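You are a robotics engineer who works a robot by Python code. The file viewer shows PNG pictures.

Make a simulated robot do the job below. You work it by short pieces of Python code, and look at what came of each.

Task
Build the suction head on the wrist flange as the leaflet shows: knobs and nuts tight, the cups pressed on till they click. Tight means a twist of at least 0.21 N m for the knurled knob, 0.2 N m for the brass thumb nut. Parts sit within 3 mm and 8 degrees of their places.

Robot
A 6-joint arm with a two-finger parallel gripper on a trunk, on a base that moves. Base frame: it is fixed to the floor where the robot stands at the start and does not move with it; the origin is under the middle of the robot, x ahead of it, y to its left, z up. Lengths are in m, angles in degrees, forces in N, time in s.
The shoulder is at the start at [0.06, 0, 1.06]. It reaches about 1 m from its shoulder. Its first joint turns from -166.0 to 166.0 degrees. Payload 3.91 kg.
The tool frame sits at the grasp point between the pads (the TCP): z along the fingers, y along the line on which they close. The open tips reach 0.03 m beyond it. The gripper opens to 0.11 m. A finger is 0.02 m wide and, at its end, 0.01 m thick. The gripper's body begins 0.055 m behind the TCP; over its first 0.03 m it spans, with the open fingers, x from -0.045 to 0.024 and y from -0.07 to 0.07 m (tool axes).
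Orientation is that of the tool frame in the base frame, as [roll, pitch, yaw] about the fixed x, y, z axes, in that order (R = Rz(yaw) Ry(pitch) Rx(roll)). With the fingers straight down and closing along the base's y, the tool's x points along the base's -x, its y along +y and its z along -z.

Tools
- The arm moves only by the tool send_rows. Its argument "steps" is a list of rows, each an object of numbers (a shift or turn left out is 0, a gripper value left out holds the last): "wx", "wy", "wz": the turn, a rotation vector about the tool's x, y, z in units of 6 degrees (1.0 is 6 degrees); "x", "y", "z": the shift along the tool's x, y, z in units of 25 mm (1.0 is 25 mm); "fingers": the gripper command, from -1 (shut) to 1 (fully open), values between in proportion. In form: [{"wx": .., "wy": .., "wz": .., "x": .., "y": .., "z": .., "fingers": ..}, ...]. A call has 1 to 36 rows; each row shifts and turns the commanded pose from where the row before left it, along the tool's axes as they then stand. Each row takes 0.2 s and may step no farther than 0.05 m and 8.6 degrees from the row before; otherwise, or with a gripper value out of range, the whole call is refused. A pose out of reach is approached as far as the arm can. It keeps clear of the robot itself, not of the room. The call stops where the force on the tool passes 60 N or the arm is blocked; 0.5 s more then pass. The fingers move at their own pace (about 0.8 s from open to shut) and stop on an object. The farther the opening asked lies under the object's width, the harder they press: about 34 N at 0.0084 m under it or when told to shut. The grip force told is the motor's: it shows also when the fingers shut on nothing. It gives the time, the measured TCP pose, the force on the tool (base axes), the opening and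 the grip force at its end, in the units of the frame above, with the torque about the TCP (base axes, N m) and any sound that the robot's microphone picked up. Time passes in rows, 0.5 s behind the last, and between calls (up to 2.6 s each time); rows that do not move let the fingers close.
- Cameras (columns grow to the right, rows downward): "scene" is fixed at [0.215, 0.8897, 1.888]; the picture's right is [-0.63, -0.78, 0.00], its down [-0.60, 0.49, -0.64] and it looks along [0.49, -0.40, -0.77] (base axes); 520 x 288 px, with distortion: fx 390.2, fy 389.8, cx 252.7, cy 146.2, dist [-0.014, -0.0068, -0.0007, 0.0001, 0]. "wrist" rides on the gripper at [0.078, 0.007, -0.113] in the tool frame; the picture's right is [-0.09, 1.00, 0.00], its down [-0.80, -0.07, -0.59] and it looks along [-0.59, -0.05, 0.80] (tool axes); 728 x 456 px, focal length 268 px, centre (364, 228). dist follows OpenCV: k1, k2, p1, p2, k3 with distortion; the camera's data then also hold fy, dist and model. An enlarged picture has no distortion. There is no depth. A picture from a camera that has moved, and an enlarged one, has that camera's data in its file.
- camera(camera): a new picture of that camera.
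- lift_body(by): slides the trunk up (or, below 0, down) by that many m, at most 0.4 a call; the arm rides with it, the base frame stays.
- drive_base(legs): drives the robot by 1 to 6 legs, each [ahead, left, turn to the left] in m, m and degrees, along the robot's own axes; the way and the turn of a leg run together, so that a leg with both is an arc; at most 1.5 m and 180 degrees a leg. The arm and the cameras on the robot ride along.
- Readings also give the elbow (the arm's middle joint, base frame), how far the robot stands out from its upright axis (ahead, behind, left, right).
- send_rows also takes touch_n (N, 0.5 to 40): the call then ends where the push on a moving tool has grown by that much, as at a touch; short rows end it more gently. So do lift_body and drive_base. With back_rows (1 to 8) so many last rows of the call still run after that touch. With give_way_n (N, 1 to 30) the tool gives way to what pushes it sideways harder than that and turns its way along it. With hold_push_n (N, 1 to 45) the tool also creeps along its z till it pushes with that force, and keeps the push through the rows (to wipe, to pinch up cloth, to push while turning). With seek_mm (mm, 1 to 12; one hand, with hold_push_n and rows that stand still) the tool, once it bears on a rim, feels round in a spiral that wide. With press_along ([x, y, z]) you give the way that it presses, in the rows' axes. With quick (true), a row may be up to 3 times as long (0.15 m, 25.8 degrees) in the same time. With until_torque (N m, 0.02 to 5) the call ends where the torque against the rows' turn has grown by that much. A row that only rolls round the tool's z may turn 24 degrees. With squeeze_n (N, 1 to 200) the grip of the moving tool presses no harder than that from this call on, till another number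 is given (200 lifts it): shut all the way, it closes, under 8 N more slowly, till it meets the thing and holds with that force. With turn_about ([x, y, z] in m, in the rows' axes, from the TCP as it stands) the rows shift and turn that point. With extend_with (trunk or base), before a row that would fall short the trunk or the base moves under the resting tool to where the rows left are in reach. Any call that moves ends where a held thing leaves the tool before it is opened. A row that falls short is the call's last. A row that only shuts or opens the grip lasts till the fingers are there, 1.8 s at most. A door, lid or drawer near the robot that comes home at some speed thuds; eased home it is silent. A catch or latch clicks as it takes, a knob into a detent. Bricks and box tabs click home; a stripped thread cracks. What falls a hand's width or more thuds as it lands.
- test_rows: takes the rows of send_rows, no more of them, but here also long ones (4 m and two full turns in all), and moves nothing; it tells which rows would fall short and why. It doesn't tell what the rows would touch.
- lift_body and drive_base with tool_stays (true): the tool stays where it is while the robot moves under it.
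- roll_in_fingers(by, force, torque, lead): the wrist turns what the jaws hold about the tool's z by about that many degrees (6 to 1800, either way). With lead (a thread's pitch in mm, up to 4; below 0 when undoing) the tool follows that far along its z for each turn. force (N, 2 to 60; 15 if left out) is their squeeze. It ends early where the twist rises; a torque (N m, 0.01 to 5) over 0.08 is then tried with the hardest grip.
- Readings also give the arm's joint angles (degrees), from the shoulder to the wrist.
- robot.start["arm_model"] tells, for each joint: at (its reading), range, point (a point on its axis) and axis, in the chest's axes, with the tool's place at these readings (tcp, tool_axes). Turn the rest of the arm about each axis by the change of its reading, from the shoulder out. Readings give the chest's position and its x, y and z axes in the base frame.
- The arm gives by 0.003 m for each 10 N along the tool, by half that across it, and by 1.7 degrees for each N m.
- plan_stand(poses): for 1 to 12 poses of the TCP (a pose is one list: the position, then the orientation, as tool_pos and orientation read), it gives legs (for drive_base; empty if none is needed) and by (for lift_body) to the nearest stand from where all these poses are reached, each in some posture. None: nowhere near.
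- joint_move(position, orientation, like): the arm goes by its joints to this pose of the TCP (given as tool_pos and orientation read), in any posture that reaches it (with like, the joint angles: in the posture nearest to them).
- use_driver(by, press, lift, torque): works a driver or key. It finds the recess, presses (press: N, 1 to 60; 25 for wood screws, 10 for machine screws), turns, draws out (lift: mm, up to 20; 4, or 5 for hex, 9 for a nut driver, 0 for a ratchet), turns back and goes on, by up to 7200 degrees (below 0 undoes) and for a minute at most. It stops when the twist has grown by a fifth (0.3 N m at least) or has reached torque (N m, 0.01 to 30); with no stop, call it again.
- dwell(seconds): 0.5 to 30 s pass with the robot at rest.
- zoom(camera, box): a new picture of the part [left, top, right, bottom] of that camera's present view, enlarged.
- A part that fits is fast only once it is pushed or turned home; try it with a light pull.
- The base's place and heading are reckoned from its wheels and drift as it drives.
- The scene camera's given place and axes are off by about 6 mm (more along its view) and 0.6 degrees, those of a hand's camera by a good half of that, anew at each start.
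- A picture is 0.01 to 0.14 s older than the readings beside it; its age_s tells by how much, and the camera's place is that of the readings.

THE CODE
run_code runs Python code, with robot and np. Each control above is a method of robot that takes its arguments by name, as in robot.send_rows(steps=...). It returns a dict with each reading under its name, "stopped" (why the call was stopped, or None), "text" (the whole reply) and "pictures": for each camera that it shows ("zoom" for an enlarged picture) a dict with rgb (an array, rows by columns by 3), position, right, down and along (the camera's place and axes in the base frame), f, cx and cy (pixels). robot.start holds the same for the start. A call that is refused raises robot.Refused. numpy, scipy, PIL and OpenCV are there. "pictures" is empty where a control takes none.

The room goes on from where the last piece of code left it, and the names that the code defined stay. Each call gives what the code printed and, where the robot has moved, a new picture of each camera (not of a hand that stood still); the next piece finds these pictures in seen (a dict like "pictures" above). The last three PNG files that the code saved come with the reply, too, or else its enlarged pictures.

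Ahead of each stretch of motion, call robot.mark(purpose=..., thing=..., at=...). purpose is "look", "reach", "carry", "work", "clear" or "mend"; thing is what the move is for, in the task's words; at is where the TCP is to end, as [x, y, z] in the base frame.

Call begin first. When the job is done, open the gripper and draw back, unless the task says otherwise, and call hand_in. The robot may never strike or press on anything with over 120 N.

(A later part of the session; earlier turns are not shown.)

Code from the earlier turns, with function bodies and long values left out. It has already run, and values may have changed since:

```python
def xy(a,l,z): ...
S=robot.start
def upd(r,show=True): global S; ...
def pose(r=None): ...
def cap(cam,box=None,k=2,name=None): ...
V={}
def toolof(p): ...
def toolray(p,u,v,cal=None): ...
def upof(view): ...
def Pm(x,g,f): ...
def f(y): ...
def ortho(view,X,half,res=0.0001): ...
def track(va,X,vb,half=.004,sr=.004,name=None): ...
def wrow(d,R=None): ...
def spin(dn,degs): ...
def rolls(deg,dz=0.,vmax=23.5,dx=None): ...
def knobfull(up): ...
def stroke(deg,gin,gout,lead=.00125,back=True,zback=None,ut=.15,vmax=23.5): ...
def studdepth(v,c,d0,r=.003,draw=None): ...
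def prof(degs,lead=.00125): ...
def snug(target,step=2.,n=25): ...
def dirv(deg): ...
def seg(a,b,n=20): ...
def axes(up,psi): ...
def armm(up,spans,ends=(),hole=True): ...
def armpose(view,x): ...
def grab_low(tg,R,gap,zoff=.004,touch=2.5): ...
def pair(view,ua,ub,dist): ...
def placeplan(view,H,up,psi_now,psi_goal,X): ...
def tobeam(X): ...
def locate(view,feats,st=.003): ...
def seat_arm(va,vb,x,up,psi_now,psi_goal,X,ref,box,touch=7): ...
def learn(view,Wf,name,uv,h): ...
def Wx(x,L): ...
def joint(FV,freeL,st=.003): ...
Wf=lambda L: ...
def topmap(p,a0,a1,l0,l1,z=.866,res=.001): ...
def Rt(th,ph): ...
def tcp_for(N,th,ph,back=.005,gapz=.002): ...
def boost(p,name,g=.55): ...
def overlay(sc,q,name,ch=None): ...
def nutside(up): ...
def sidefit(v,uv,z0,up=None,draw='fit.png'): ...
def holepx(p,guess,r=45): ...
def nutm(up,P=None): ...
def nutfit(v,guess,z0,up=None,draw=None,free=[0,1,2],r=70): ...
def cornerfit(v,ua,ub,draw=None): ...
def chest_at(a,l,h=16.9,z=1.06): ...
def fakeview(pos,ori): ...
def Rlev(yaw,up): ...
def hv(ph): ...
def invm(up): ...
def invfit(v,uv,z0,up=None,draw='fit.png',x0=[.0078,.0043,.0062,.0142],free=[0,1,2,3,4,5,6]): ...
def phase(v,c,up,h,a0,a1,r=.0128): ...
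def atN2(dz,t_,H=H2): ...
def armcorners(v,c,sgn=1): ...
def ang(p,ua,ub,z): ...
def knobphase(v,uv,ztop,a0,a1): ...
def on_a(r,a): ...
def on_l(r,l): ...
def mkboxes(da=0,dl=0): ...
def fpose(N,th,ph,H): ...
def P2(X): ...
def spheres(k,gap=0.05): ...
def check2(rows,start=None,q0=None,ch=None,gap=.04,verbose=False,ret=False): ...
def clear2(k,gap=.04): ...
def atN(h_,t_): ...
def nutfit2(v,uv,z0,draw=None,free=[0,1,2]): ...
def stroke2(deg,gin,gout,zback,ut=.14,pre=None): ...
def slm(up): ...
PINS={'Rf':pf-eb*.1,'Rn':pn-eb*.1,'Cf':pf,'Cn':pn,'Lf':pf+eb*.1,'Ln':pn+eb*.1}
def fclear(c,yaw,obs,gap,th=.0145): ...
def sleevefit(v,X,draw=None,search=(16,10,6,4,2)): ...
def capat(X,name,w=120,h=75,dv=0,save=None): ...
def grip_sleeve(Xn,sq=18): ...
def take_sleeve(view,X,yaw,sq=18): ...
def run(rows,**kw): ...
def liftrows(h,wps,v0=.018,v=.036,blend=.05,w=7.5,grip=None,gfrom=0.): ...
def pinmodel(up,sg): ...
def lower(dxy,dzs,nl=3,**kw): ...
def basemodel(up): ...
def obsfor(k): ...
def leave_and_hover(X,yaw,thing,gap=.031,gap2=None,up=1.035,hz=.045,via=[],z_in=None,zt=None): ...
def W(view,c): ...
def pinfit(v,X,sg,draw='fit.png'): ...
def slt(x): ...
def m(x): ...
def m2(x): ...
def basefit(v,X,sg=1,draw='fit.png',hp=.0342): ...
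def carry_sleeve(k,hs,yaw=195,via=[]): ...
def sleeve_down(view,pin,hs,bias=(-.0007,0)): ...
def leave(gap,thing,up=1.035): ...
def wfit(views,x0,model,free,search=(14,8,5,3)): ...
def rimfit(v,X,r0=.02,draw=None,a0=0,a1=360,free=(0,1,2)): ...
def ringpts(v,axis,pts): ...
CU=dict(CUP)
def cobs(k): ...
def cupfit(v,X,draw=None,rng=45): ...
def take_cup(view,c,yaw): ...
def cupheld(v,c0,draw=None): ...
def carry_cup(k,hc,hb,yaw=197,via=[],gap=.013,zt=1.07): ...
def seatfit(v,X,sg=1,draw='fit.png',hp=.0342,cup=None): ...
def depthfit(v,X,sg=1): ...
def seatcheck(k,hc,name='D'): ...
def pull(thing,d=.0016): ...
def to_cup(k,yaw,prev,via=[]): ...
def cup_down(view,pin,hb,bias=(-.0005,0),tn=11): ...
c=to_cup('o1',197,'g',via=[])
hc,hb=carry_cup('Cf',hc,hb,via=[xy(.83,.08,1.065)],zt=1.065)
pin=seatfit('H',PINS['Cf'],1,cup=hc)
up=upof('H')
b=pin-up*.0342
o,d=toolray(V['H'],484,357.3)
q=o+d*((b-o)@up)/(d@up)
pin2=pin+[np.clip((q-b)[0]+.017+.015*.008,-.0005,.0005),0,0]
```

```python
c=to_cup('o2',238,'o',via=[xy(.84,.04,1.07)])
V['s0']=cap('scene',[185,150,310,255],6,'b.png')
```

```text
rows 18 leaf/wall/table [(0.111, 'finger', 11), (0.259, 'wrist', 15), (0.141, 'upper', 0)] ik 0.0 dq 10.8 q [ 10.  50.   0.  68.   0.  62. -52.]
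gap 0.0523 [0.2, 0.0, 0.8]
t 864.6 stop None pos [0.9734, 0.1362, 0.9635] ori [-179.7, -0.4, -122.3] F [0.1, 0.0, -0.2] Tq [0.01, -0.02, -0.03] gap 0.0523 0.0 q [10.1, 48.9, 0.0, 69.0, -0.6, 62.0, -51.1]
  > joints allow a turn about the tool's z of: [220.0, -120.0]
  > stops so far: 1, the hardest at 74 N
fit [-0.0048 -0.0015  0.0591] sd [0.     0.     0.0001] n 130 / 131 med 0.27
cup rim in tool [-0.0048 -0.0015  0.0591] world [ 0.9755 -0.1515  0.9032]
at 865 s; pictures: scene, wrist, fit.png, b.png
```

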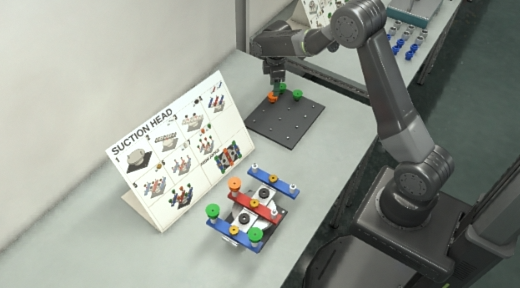

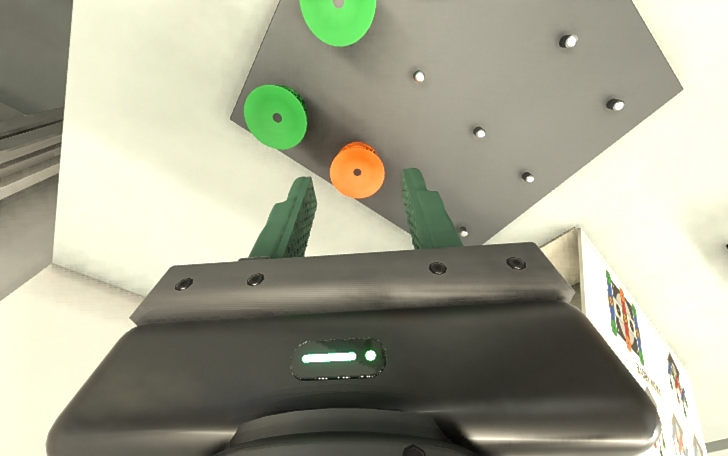

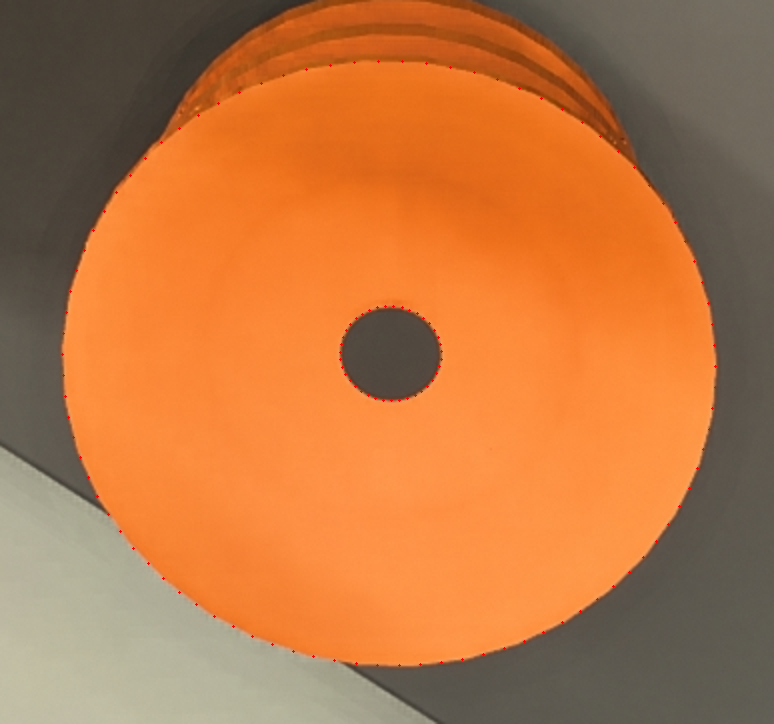

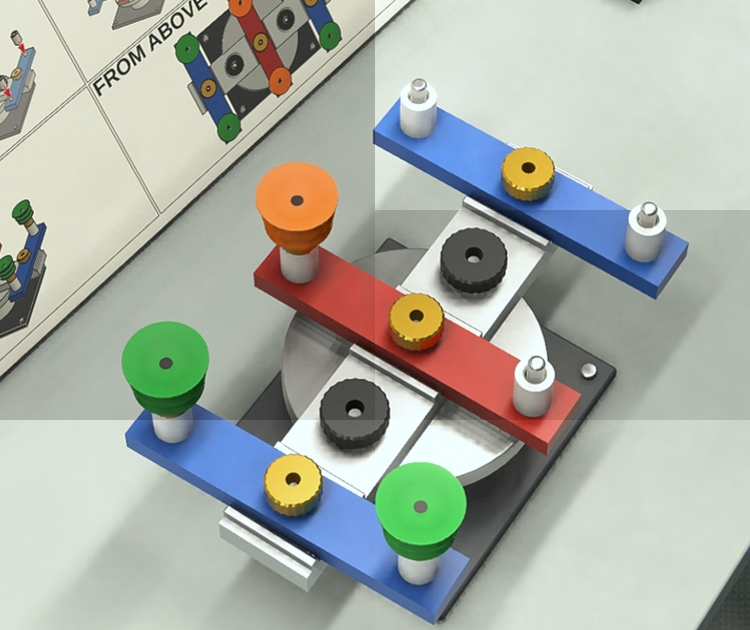

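```python
hc,hb=take_cup('H',c,238);del CU['o2']
assert .033<S['finger_gap']<.039 and abs(hb[0])<.003
hc,hb=carry_cup('Cn',hc,hb,via=[],zt=1.068)
pin=seatfit('H',PINS['Cn'],-1,cup=hc)
```

```text
t 866.2 stop None pos [0.9783, 0.1382, 0.906] ori [-179.8, 0.0, -121.7] F [0.4, 0.1, -0.1] Tq [0.0, -0.02, 0.0] gap 0.0523 0.2 q [10.0, 54.1, 0.0, 69.6, -0.2, 56.0, -51.7]
  > joints allow a turn about the tool's z of: [220.0, -120.0]
  > stops so far: 1, the hardest at 74 N
fit [0.0007 0.0009 0.0031] sd [0. 0. 0.] n 127 / 131 med 0.3
cup rim in tool [0.0007 0.0009 0.0031] world [ 0.9755 -0.1507  0.9027]
t 867.8 stop None pos [0.9773, 0.1399, 0.9069] ori [-179.9, 0.4, -121.7] F [1.3, 0.8, 1.6] Tq [0.01, -0.04, 0.04] gap 0.036 33.9 q [10.1, 53.9, 0.0, 69.9, 0.2, 55.7, -52.1]
  > joints allow a turn about the tool's z of: [220.0, -120.0]
  > stops so far: 1, the hardest at 74 N
fit [0.0002 0.     0.0027] sd [0.0001 0.     0.0001] n 101 / 131 med 0.78
cup rim in tool [0.0002 0.     0.0027] world [ 0.975  -0.1513  0.9033]
fit [ 0.0001  0.0001  0.0028 -0.0012  0.    ] sd [0.0001 0.     0.0001 0.0004] n 97 / 98 med 0.78
fit [ 0.0001  0.0001  0.0028 -0.0015  0.    ] sd [0.0001 0.     0.0001 0.0002] n 118 / 154 med 0.73
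rim [0.0001 0.0001 0.0028] lean deg -0.84 stem end [0.0006 0.0001 0.0388]
rows 26 leaf/wall/table [(0.108, 'finger', 11), (0.257, 'wrist', 4), (0.103, 'body', 0)] ik 0.0 dq 8.2 q [-54.  23.   0. 100.  -0.  56.  53.]
t 873.9 stop None pos [0.5837, 0.4905, 1.027] ori [-180.0, -0.3, -163.1] F [0.3, 0.0, -0.9] Tq [0.0, 0.02, -0.02] gap 0.036 33.8 q [-52.7, 24.0, 0.0, 99.8, 0.3, 56.4, 52.2]
  > joints allow a turn about the tool's z of: [120.0, -220.0]
  > stops so far: 1, the hardest at 74 N
fit [-0.0001  0.0001  0.003  -0.0007  0.    ] sd [0.0001 0.     0.0001 0.0003] n 95 / 98 med 0.69
fit [-0.0001  0.0001  0.0029 -0.0009  0.    ] sd [0.0001 0.     0.0001 0.0002] n 115 / 154 med 0.75
rim [-0.0001  0.0001  0.0029] lean deg -0.49 stem end [0.0003 0.0001 0.0389]
fit [ 0.0036  0.0007  0.0472 -0.0004  0.      0.    ] sd [0.0001 0.     0.0003 0.0003] n 206 / 220 med 1.06
fit [ 0.0034  0.0006  0.0487 -0.0004 -0.0004 -0.    ] sd [0.     0.     0.0001 0.0001 0.     0.    ] n 205 / 220 med 0.26
pin in tool [0.0034 0.0006 0.0487] sleeve off [-0.0004 -0.    ] end pts 48 world [0.6984 0.2998 0.9772]
at 874 s; pictures: scene, wrist, h.png, fit2.png, fit.png
```

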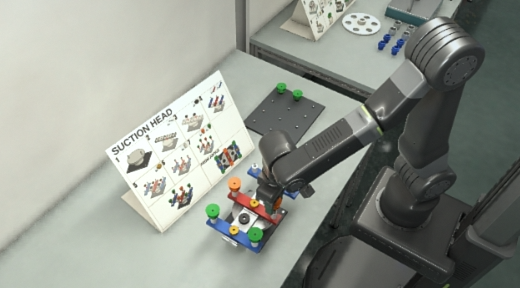

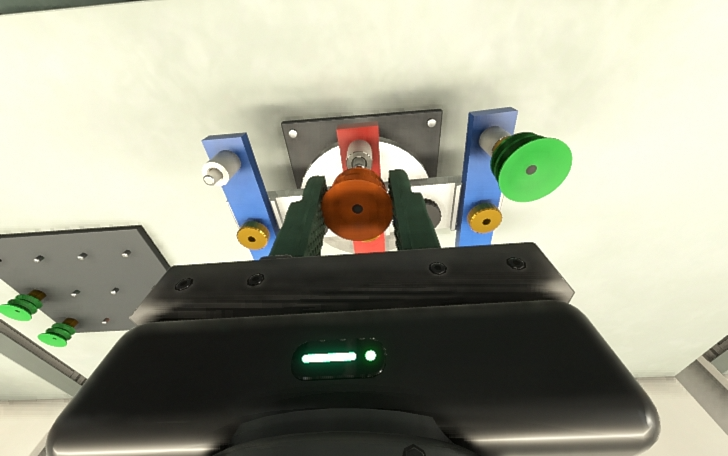

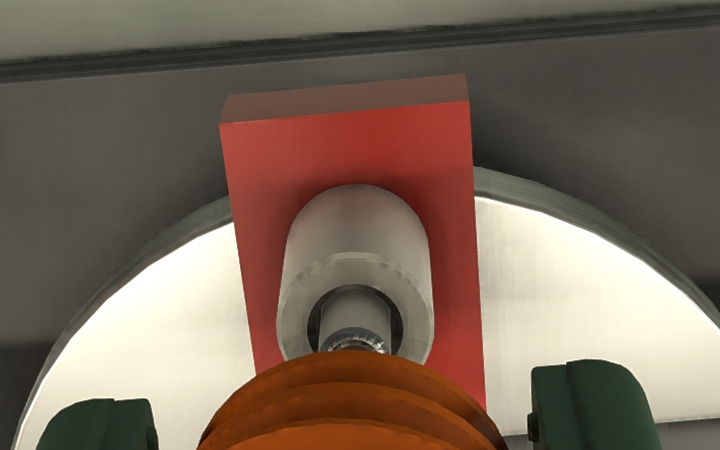

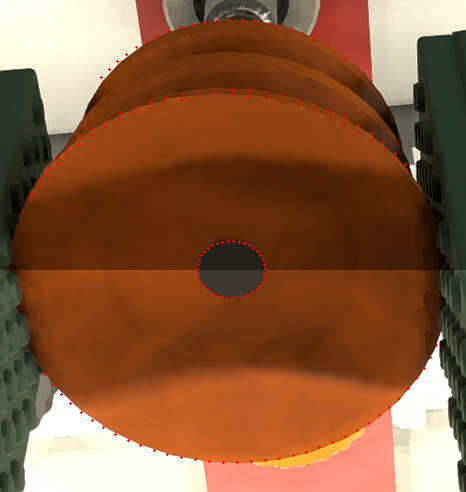

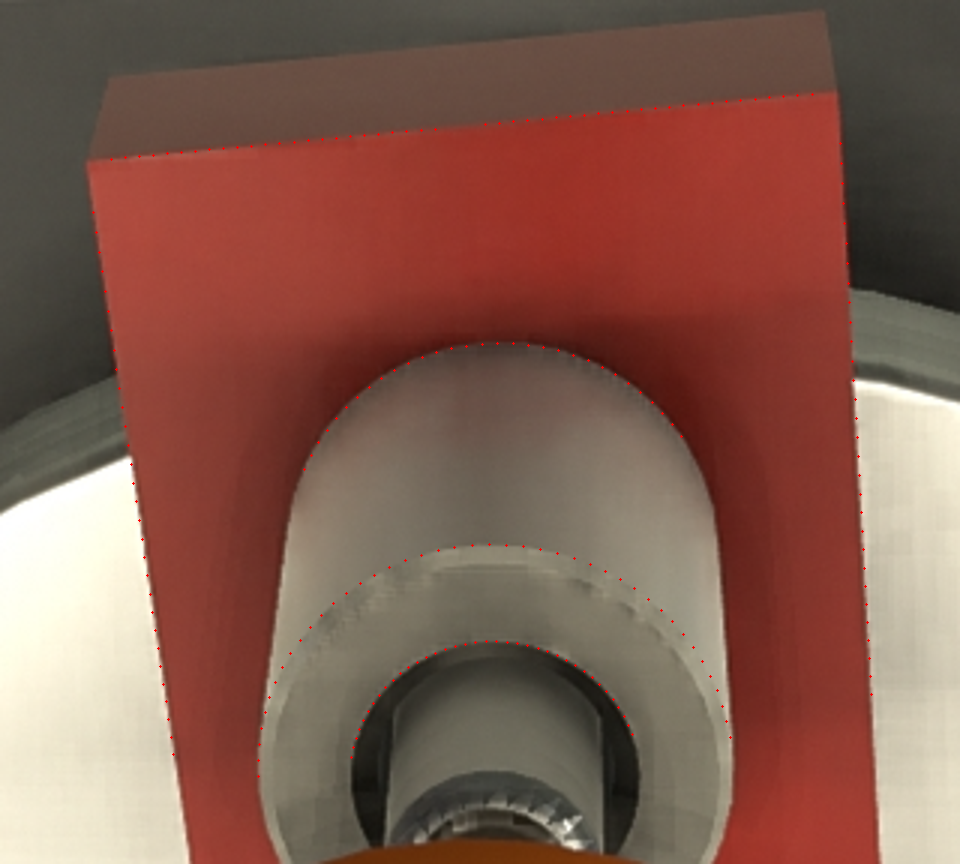

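```python
r=cup_down('H',pin,hb,bias=(.0003,0))
_=seatcheck('Cn',hc)
```

```text
delta [-0.0028  0.0005 -0.0098]
t 876.0 stop stopped in row 8: the force on the tool changed by as much as was asked; the commanded pose now lies on the row's line, as far along as the tool got pos [0.5787, 0.4935, 1.0162] ori [-179.9, -0.2, -163.1] F [0.5, 0.4, 2.1] Tq [0.02, -0.01, 0.01] gap 0.036 33.6 q [-53.5, 24.9, 0.0, 100.5, 0.1, 54.7, 53.1]
  > joints allow a turn about the tool's z of: [120.0, -220.0]
  > stops so far: 1, the hardest at 74 N
  > stopped in row 8: the force on the tool changed by as much as was asked; the commanded pose now lies on the row's line, as far along as the tool got
went 0.01079999999999992 to pin top 0.009775298327298511 to sleeve 0.01997529832729851
fit [-0.0008 -0.0023  0.0734 -0.0003] sd [0.     0.     0.0001 0.0001] n 88 / 88 med 0.26
fit [-0.0001  0.0001  0.003  -0.0004  0.    ] sd [0.0001 0.     0.0001 0.0004] n 97 / 98 med 0.8
fit [-0.0001  0.      0.003  -0.0003  0.    ] sd [0.0001 0.     0.0001 0.0002] n 113 / 154 med 0.6
rim [-0.0001  0.      0.003 ] lean deg -0.17 stem end [0.    0.    0.039]
>> stem end above sleeve top (mm) 10.4 side [0.8 2.4]
at 876 s; pictures: scene, wrist, fit.png
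```

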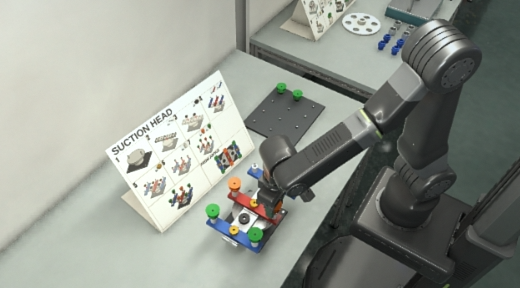

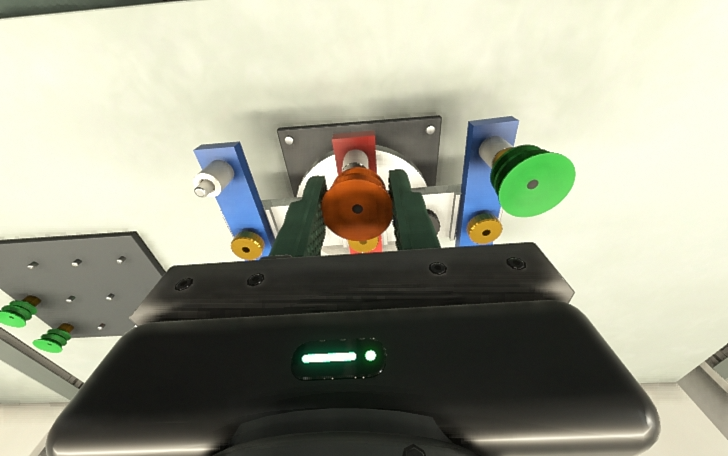

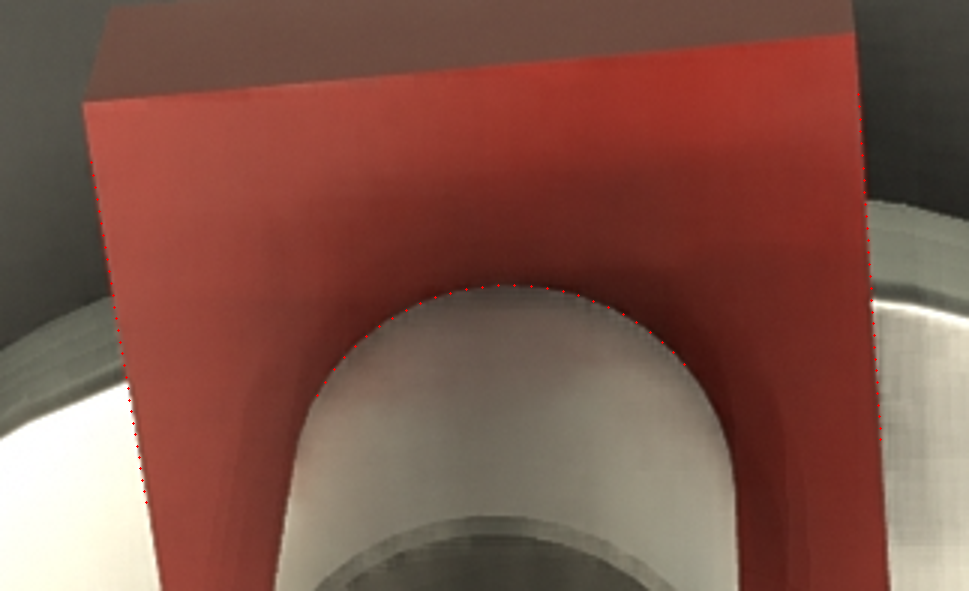

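```python
tR=toolof(V['D'])[1];d=tR@np.array([-.0004,-.0021,0])
r=upd(robot.send_rows(steps=[wrow([0,0,.0014]),wrow([d[0]/2,d[1]/2,0]),wrow([d[0]/2,d[1]/2,0])]))
capat(PINS['Cn'],'H',w=120,h=75,dv=-22);capat(W('H',hc),'H2',dv=-4,w=120,h=90);hc,hb=cupheld('H2',hc)
pin=seatfit('H',PINS['Cn'],-1,cup=hc)
```

```text
t 877.0 stop None pos [0.5787, 0.4887, 1.017] ori [-179.8, -0.2, -163.1] F [0.3, -0.9, -1.3] Tq [-0.02, -0.04, -0.01] gap 0.036 32.8 q [-53.3, 24.6, 0.0, 101.0, 0.1, 54.6, 52.9]
  > joints allow a turn about the tool's z of: [120.0, -220.0]
  > stops so far: 1, the hardest at 74 N
fit [-0.0001  0.0001  0.003  -0.0006  0.    ] sd [0.0001 0.     0.0001 0.0003] n 95 / 98 med 0.65
fit [-0.0001  0.0001  0.0029 -0.0008  0.    ] sd [0.0001 0.     0.0001 0.0002] n 118 / 154 med 0.57
rim [-0.0001  0.0001  0.0029] lean deg -0.48 stem end [0.0002 0.0001 0.0389]
fit [-0.001   0.0012  0.0391 -0.0002  0.      0.    ] sd [0.0001 0.     0.0003 0.0003] n 160 / 165 med 1.13
fit [-0.0011  0.0012  0.04   -0.0003 -0.0004 -0.    ] sd [0.     0.     0.0001 0.0001 0.     0.    ] n 161 / 165 med 0.27
pin in tool [-0.0011  0.0012  0.04  ] sleeve off [-0.0004 -0.    ] end pts 48 world [0.6959 0.3005 0.9773]
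at 877 s; pictures: scene, wrist, fit.png
```

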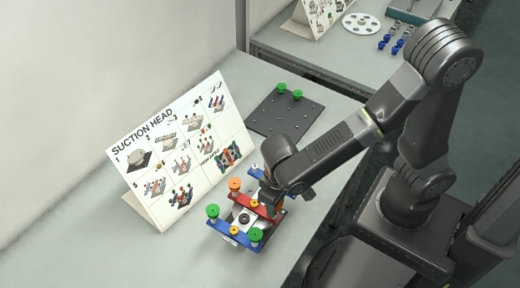

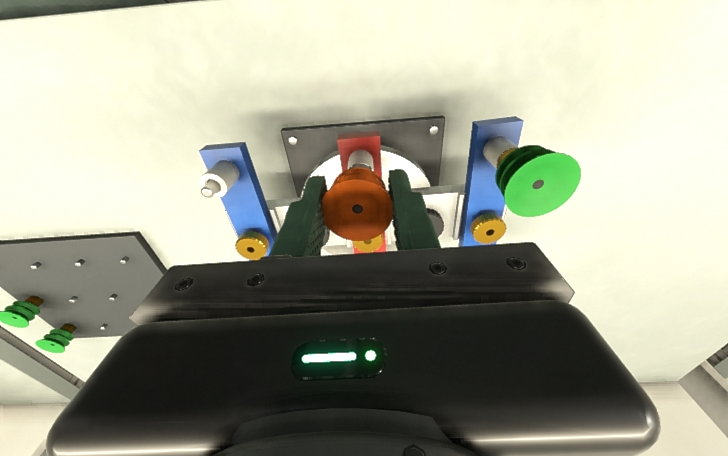

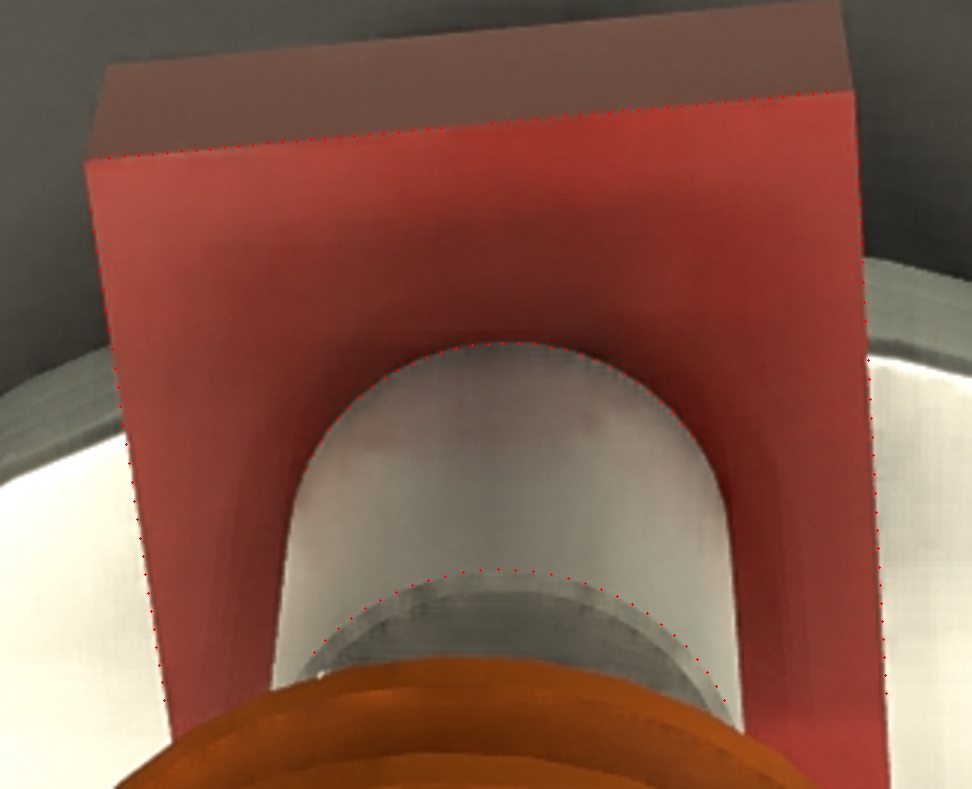

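```python
z0=pose()[0][2]
r=lower(xy(.0005,.0004,0),[.0003,.0007]+[.0015]*13,nl=1,touch_n=11)
print(z0-r['tool_pos'][2])
_=seatcheck('Cn',hc)
```

```text
t 880.0 stop stopped in row 12: the force on the tool changed by as much as was asked; the commanded pose now lies on the row's line, as far along as the tool got pos [0.579, 0.4898, 1.0067] ori [-178.5, 0.0, -163.3] F [0.7, 1.3, 0.6] Tq [-0.68, -0.21, 0.12] gap 0.036 33.9 q [-53.8, 26.1, 0.0, 101.2, -1.0, 53.8, 54.0]
  > joints allow a turn about the tool's z of: [120.0, -220.0]
  > heard: snap
  > stops so far: 1, the hardest at 74 N
  > stopped in row 12: the force on the tool changed by as much as was asked; the commanded pose now lies on the row's line, as far along as the tool got
0.010299999999999976
fit [-0.0003  0.0015  0.0631 -0.0003] sd [0.     0.     0.0001 0.0001] n 88 / 88 med 0.25
fit [-0.0001  0.0001  0.003  -0.0005  0.    ] sd [0.0001 0.     0.0001 0.0004] n 90 / 98 med 0.75
fit [-0.0004  0.      0.0034  0.0002  0.    ] sd [0.0001 0.     0.0001 0.0002] n 112 / 154 med 0.69
rim [-0.0004  0.      0.0034] lean deg 0.1 stem end [-0.0004  0.      0.0394]
>> stem end above sleeve top (mm) -0.3 side [-0.2 -1.4]
at 880 s; pictures: scene, wrist, fit.png
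```

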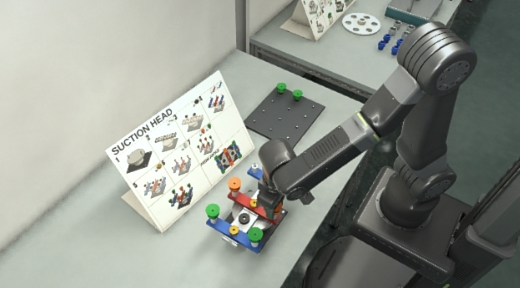

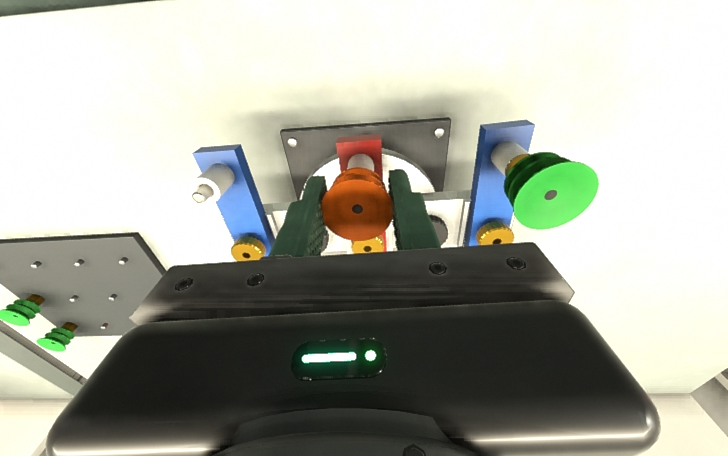

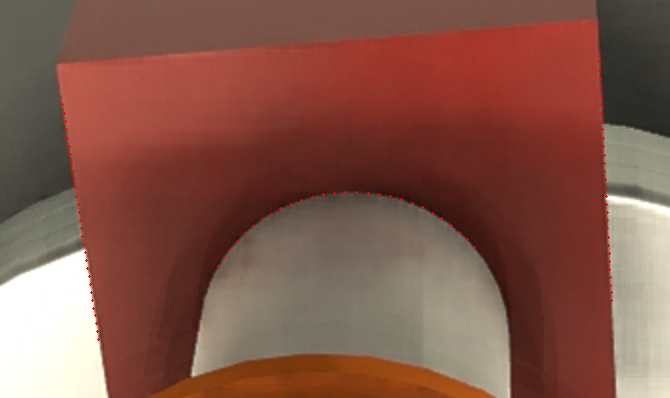

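```python
p,R=pose();w=R.T@(np.array(S['ft_torque'])*1.7*.9)/6
robot.mark(purpose='work',thing='orange cup',at=[float(x) for x in p+[0,0,.002]])
rows=[dict(wx=w[0]/2,wy=w[1]/2,wz=w[2]/2,**wrow([0,0,.0011])) for _ in range(2)]+[{'x':0},{'x':0}]
r=upd(robot.send_rows(steps=rows))
_=seatcheck('Cn',hc)
```

```text
t 880.9 stop None pos [0.5791, 0.4899, 1.0067] ori [-178.5, -0.2, -163.2] F [-0.6, 1.8, -8.4] Tq [-0.15, -0.11, -0.03] gap 0.036 33.4 q [-53.6, 26.1, 0.0, 101.1, -0.8, 54.0, 53.7]
  > mean force: [-0.81, 1.86, -7.08]
  > joints allow a turn about the tool's z of: [110.0, -220.0]
  > stops so far: 1, the hardest at 74 N
fit [-0.0004  0.0014  0.0631 -0.0002] sd [0.     0.     0.0001 0.0001] n 88 / 88 med 0.25
fit [-0.0001  0.0001  0.003  -0.0005  0.    ] sd [0.0001 0.     0.0001 0.0003] n 98 / 98 med 0.69
fit [-0.0001  0.0001  0.003  -0.0006  0.    ] sd [0.0001 0.     0.0001 0.0002] n 118 / 154 med 0.62
rim [-0.0001  0.0001  0.003 ] lean deg -0.32 stem end [0.0001 0.0001 0.039 ]
>> stem end above sleeve top (mm) 0.1 side [ 0.5 -1.4]
at 881 s; pictures: scene, wrist, fit.png
```

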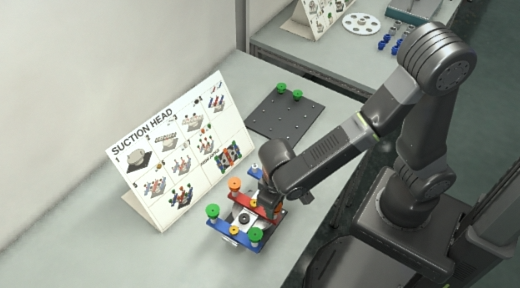

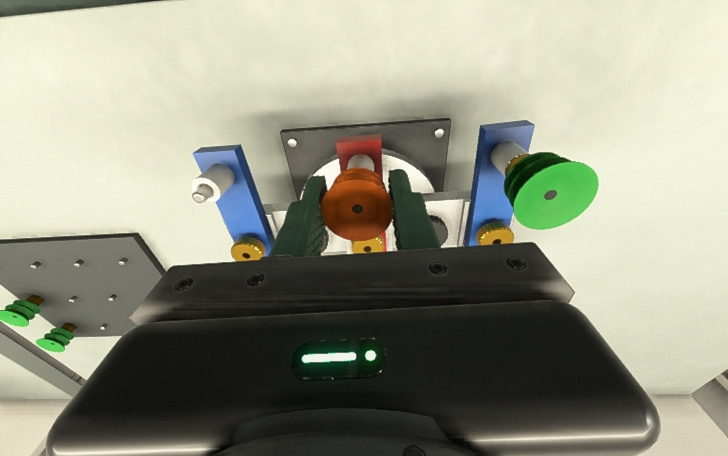

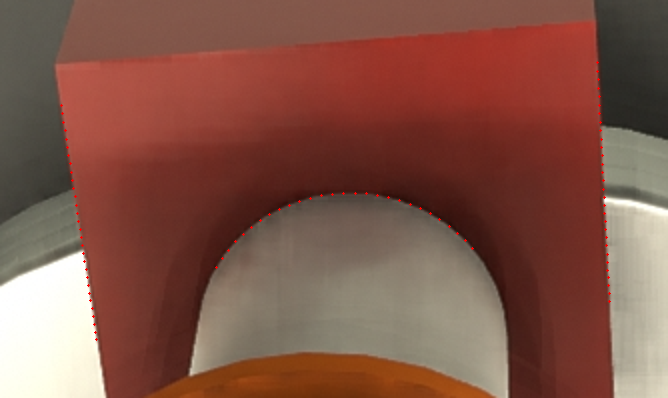

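```python
c=to_cup('g3',197,'o',via=[])
V['s0']=cap('scene',[185,150,310,255],6,'b.png')
```

```text
rows 20 leaf/wall/table [(0.145, 'finger', 11), (0.321, 'wrist', 17), (0.141, 'upper', 0)] ik 0.0 dq 5.9 q [ 18.  46.   0.  77.   0.  57. -19.]
gap 0.0523 [-0.2, -0.1, -0.5]
t 887.6 stop None pos [0.9283, 0.06, 0.9553] ori [179.9, 0.0, -163.1] F [-0.5, 0.5, 0.4] Tq [0.0, 0.03, 0.0] gap 0.0523 0.0 q [17.7, 45.4, 0.0, 77.2, 0.1, 57.2, -18.3]
  > joints allow a turn about the tool's z of: [190.0, -150.0]
  > stops so far: 1, the hardest at 74 N
fit [ 0.0015 -0.0007  0.0527] sd [0. 0. 0.] n 131 / 131 med 0.26
cup rim in tool [ 0.0015 -0.0007  0.0527] world [ 0.9055 -0.2126  0.9031]
at 888 s; pictures: scene, wrist, fit.png, b.png
```

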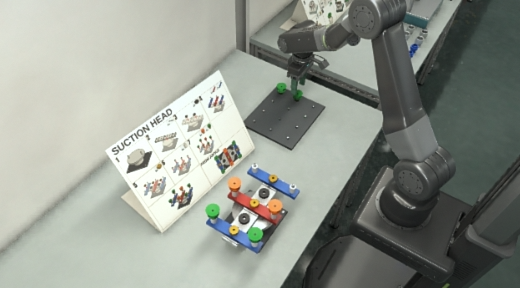

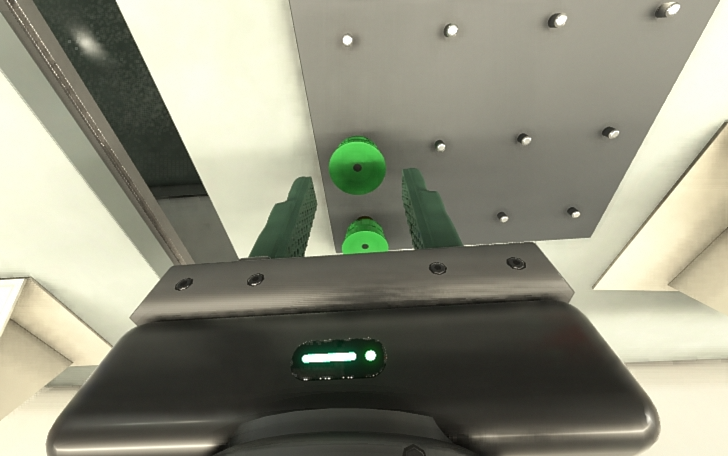

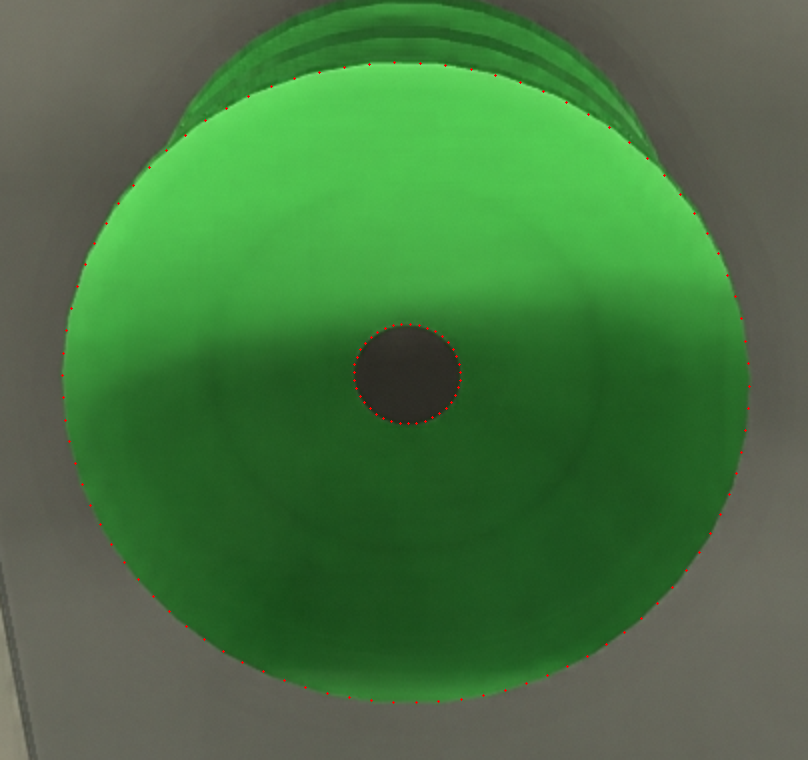

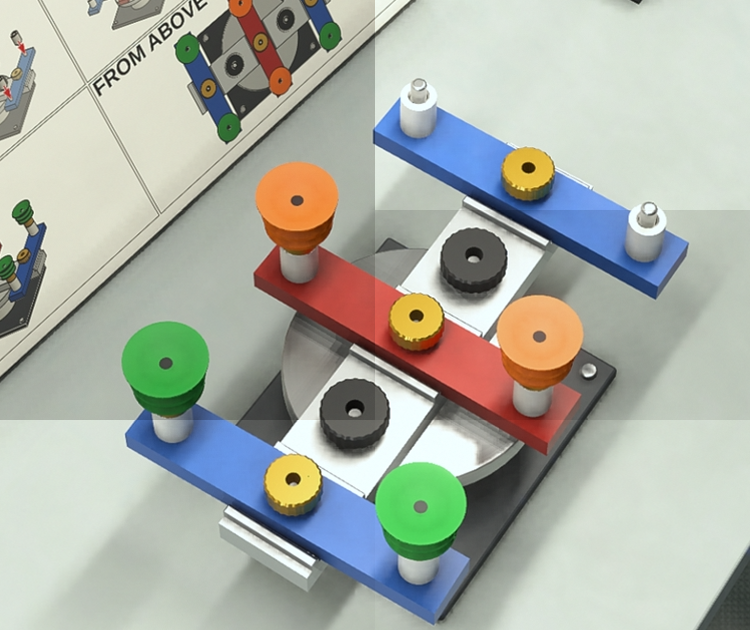

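```python
hc,hb=take_cup('H',c,197);del CU['g3']
assert .033<S['finger_gap']<.039 and abs(hb[0])<.003
hc,hb=carry_cup('Rf',hc,hb,via=[],zt=1.068)
pin=seatfit('H',PINS['Rf'],1,cup=hc)
```

```text
t 889.2 stop None pos [0.9274, 0.0575, 0.9067] ori [179.8, -0.1, -162.6] F [0.1, 0.3, -0.3] Tq [-0.01, -0.01, -0.03] gap 0.0523 0.0 q [18.1, 49.8, 0.0, 78.6, 0.2, 51.5, -19.2]
  > joints allow a turn about the tool's z of: [190.0, -150.0]
  > stops so far: 1, the hardest at 74 N
fit [-0.0006  0.0017  0.0041] sd [0. 0. 0.] n 125 / 131 med 0.38
cup rim in tool [-0.0006  0.0017  0.0041] world [ 0.9053 -0.2126  0.904 ]
t 890.4 stop None pos [0.9268, 0.0594, 0.9072] ori [-179.9, 0.1, -162.7] F [-0.4, -1.4, -0.2] Tq [0.02, 0.0, 0.0] gap 0.0359 33.8 q [17.8, 49.6, 0.0, 79.1, -0.1, 51.1, -18.7]
  > joints allow a turn about the tool's z of: [190.0, -150.0]
  > stops so far: 1, the hardest at 74 N
fit [-0.001  -0.0002  0.0037] sd [0.0001 0.     0.0001] n 114 / 131 med 0.6
cup rim in tool [-0.001  -0.0002  0.0037] world [ 0.9043 -0.2131  0.9044]
fit [-0.001  -0.0002  0.0037 -0.0009  0.    ] sd [0.     0.     0.0001 0.0002] n 98 / 98 med 0.49
fit [-0.001  -0.0002  0.0037 -0.0004  0.    ] sd [0.     0.     0.0001 0.0001] n 134 / 154 med 0.52
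rim [-0.001  -0.0002  0.0037] lean deg -0.24 stem end [-0.0008 -0.0002  0.0397]
rows 23 leaf/wall/table [(0.118, 'finger', 13), (0.32, 'wrist', 3), (0.103, 'body', 0)] ik 0.0 dq 4.7 q [-32.  29.   0.  91.  -0.  59.  31.]
t 895.9 stop None pos [0.7331, 0.4334, 1.0316] ori [-180.0, -0.2, -163.1] F [-0.8, -0.2, 0.6] Tq [0.01, 0.02, 0.0] gap 0.0359 34.4 q [-31.5, 29.2, 0.0, 90.8, 0.1, 60.1, 31.0]
  > joints allow a turn about the tool's z of: [140.0, -200.0]
  > stops so far: 1, the hardest at 74 N
fit [-0.0012 -0.0002  0.0039 -0.0009  0.    ] sd [0.     0.     0.0001 0.0002] n 98 / 98 med 0.49
fit [-0.0011 -0.0002  0.0039 -0.0003  0.    ] sd [0.     0.     0.0001 0.0001] n 133 / 154 med 0.56
rim [-0.0011 -0.0002  0.0039] lean deg -0.16 stem end [-0.001  -0.0002  0.0399]
fit [ 0.0003 -0.0016  0.054  -0.002   0.      0.    ] sd [0.0002 0.0001 0.0005 0.0004] n 175 / 178 med 1.2
fit [ 0.0004 -0.0013  0.0542 -0.0007 -0.0002 -0.0005] sd [0.0001 0.     0.0001 0.0001 0.     0.    ] n 169 / 176 med 0.25
pin in tool [ 0.0004 -0.0013  0.0542] sleeve off [-0.0002 -0.0005] end pts 4 world [0.8262 0.1989 0.9789]
at 896 s; pictures: scene, wrist, h.png, fit2.png, fit.png
```

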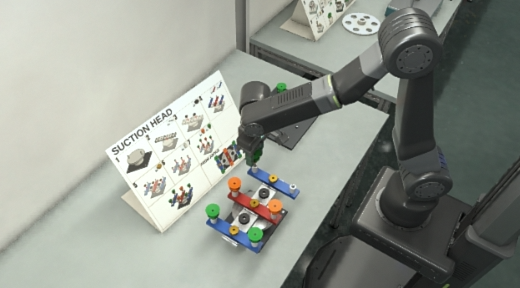

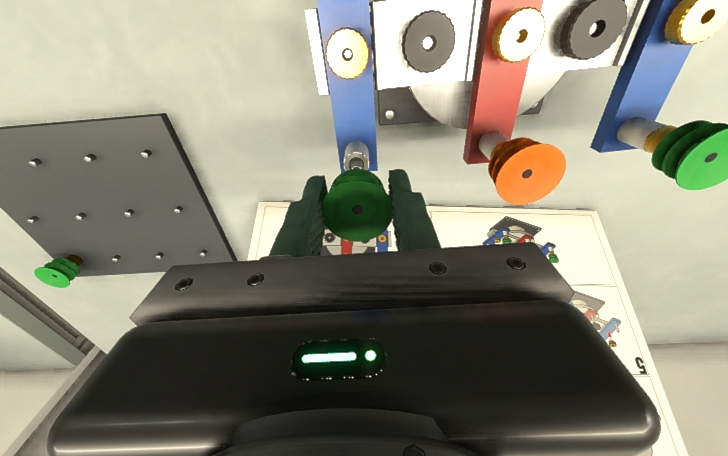

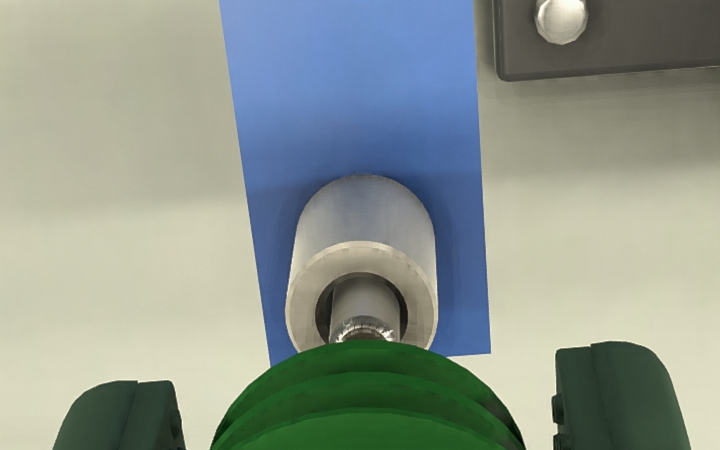

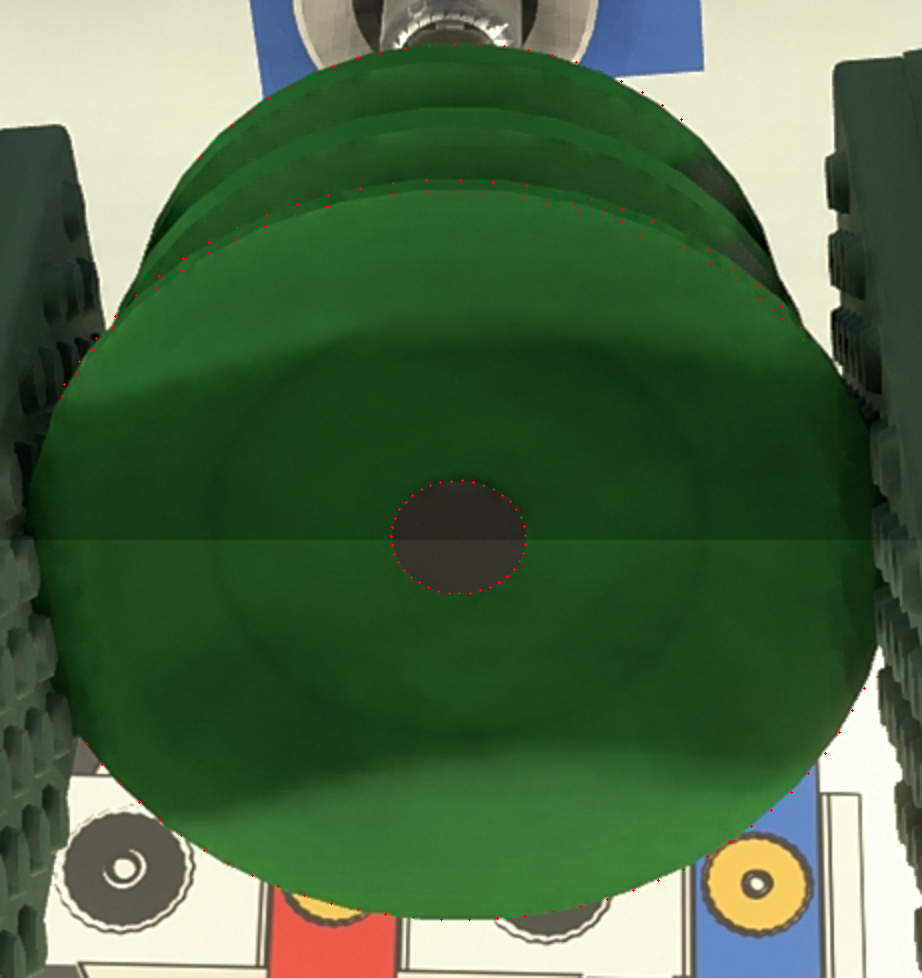

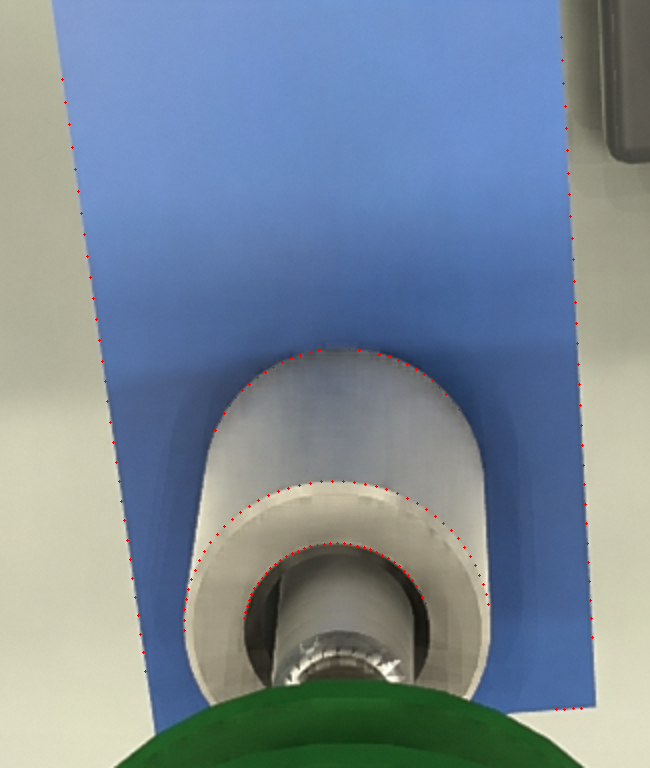

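```python
r=cup_down('H',pin,hb,bias=(.0002,.0003))
_=seatcheck('Rf',hc)
```

```text
delta [-0.0013 -0.0008 -0.0143]
t 899.6 stop stopped in row 16: the force on the tool changed by as much as was asked; the commanded pose now lies on the row's line, as far along as the tool got pos [0.7318, 0.4303, 1.0072] ori [179.3, 0.1, -163.2] F [-3.5, 0.2, 2.2] Tq [0.01, 0.04, -0.02] gap 0.0359 33.7 q [-31.2, 31.0, 0.0, 92.7, 0.8, 55.7, 30.3]
  > joints allow a turn about the tool's z of: [140.0, -200.0]
  > heard: snap
  > stops so far: 1, the hardest at 74 N
  > stopped in row 16: the force on the tool changed by as much as was asked; the commanded pose now lies on the row's line, as far along as the tool got
went 0.024399999999999977 to pin top 0.014327311021714098 to sleeve 0.0245273110217141
fit [-0.001  -0.0011  0.0642 -0.0015] sd [0.0001 0.     0.0002 0.0003] n 88 / 88 med 0.5
fit [-0.0012 -0.0002  0.0039 -0.0012  0.    ] sd [0.     0.     0.     0.0002] n 98 / 98 med 0.37
fit [-0.0011 -0.0002  0.0039 -0.0006  0.    ] sd [0.     0.     0.0001 0.0001] n 138 / 154 med 0.59
rim [-0.0011 -0.0002  0.0039] lean deg -0.32 stem end [-0.0009 -0.0002  0.0399]
>> stem end above sleeve top (mm) 0.4 side [0.1 1. ]
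at 900 s; pictures: scene, wrist, fit.png
```

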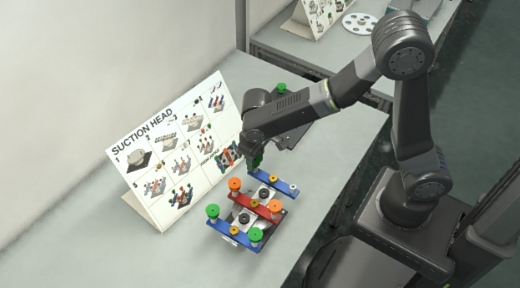

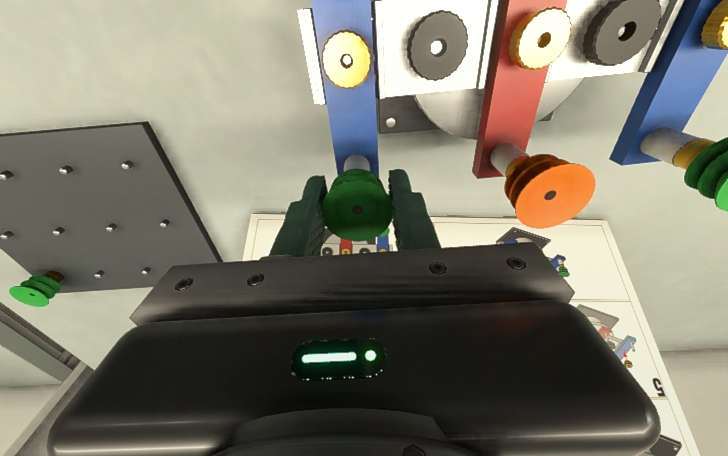

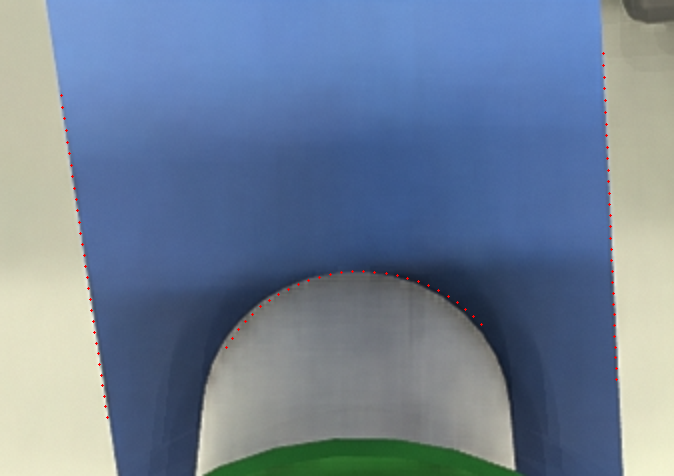

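```python
r=pull('green cup',.0028)
_=seatcheck('Rf',hc)
```

```text
t 900.4 stop None pos [0.7318, 0.4304, 1.0072] ori [179.4, -0.1, -163.0] F [-3.6, -0.8, -5.3] Tq [0.36, 0.07, 0.02] gap 0.0359 34.1 q [-31.3, 31.0, 0.0, 92.6, 0.8, 56.0, 30.3]
  > mean force: [-3.48, -1.71, -5.04]
  > joints allow a turn about the tool's z of: [140.0, -200.0]
  > stops so far: 1, the hardest at 74 N
fit [-0.0013 -0.0011  0.0643 -0.0015] sd [0.0001 0.     0.0002 0.0003] n 88 / 88 med 0.5
fit [-0.0012 -0.0002  0.0039 -0.0009  0.    ] sd [0.     0.     0.     0.0002] n 98 / 98 med 0.28
fit [-0.0011 -0.0002  0.0039 -0.0002  0.    ] sd [0.     0.     0.0001 0.0001] n 135 / 154 med 0.54
rim [-0.0011 -0.0002  0.0039] lean deg -0.13 stem end [-0.001  -0.0002  0.0399]
>> stem end above sleeve top (mm) 0.4 side [0.2 0.9]
at 900 s; pictures: scene, wrist, fit.png
```

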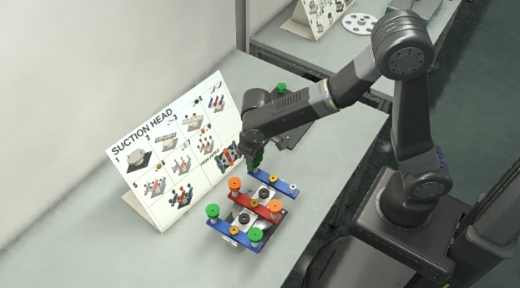

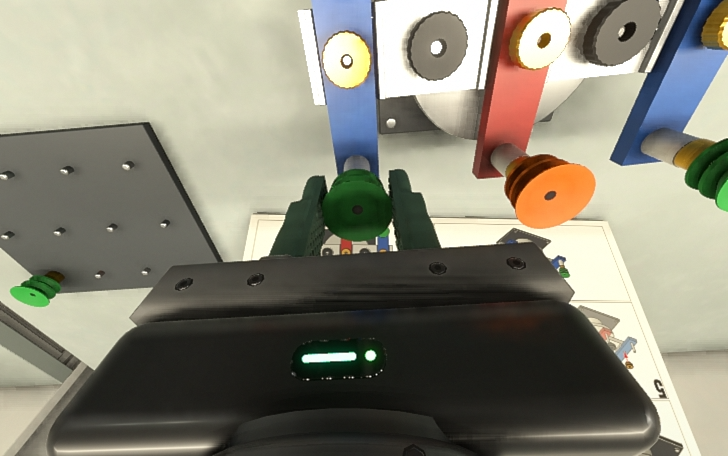

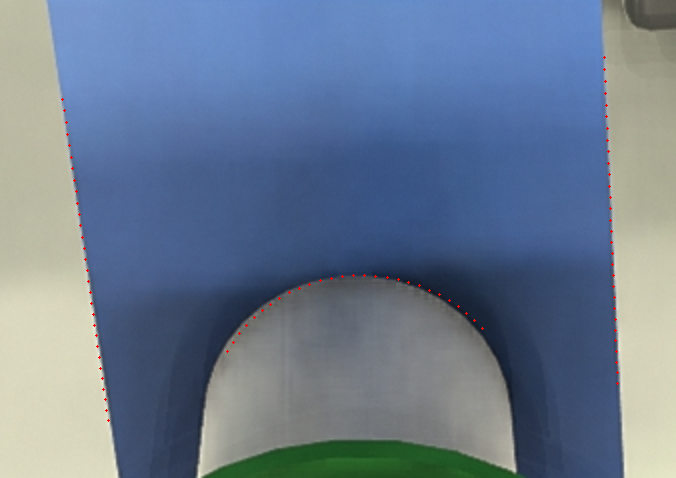

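```python
CU['g4']=(.9745,-.2135)
c=to_cup('g4',197,'g',via=[xy(.85,.02,1.06)])
```

```text
rows 17 leaf/wall/table [(0.116, 'finger', 8), (0.252, 'wrist', 14), (0.141, 'upper', 0)] ik 0.0 dq 5.6 q [ 16.  53.   0.  63.   0.  64. -17.]
gap 0.0521 [-0.6, 0.3, 0.0]
t 906.0 stop None pos [0.9933, 0.0783, 0.9617] ori [-179.6, -0.1, -163.1] F [-0.4, 0.6, -0.1] Tq [0.02, 0.01, -0.01] gap 0.0521 0.0 q [15.8, 51.8, 0.0, 63.6, -0.5, 64.5, -16.1]
  > joints allow a turn about the tool's z of: [180.0, -150.0]
  > stops so far: 1, the hardest at 74 N
fit [0.     0.0018 0.058 ] sd [0. 0. 0.] n 130 / 131 med 0.26
cup rim in tool [0.     0.0018 0.058 ] world [ 0.9752 -0.2132  0.9024]
at 906 s; pictures: scene, wrist, fit.png
```

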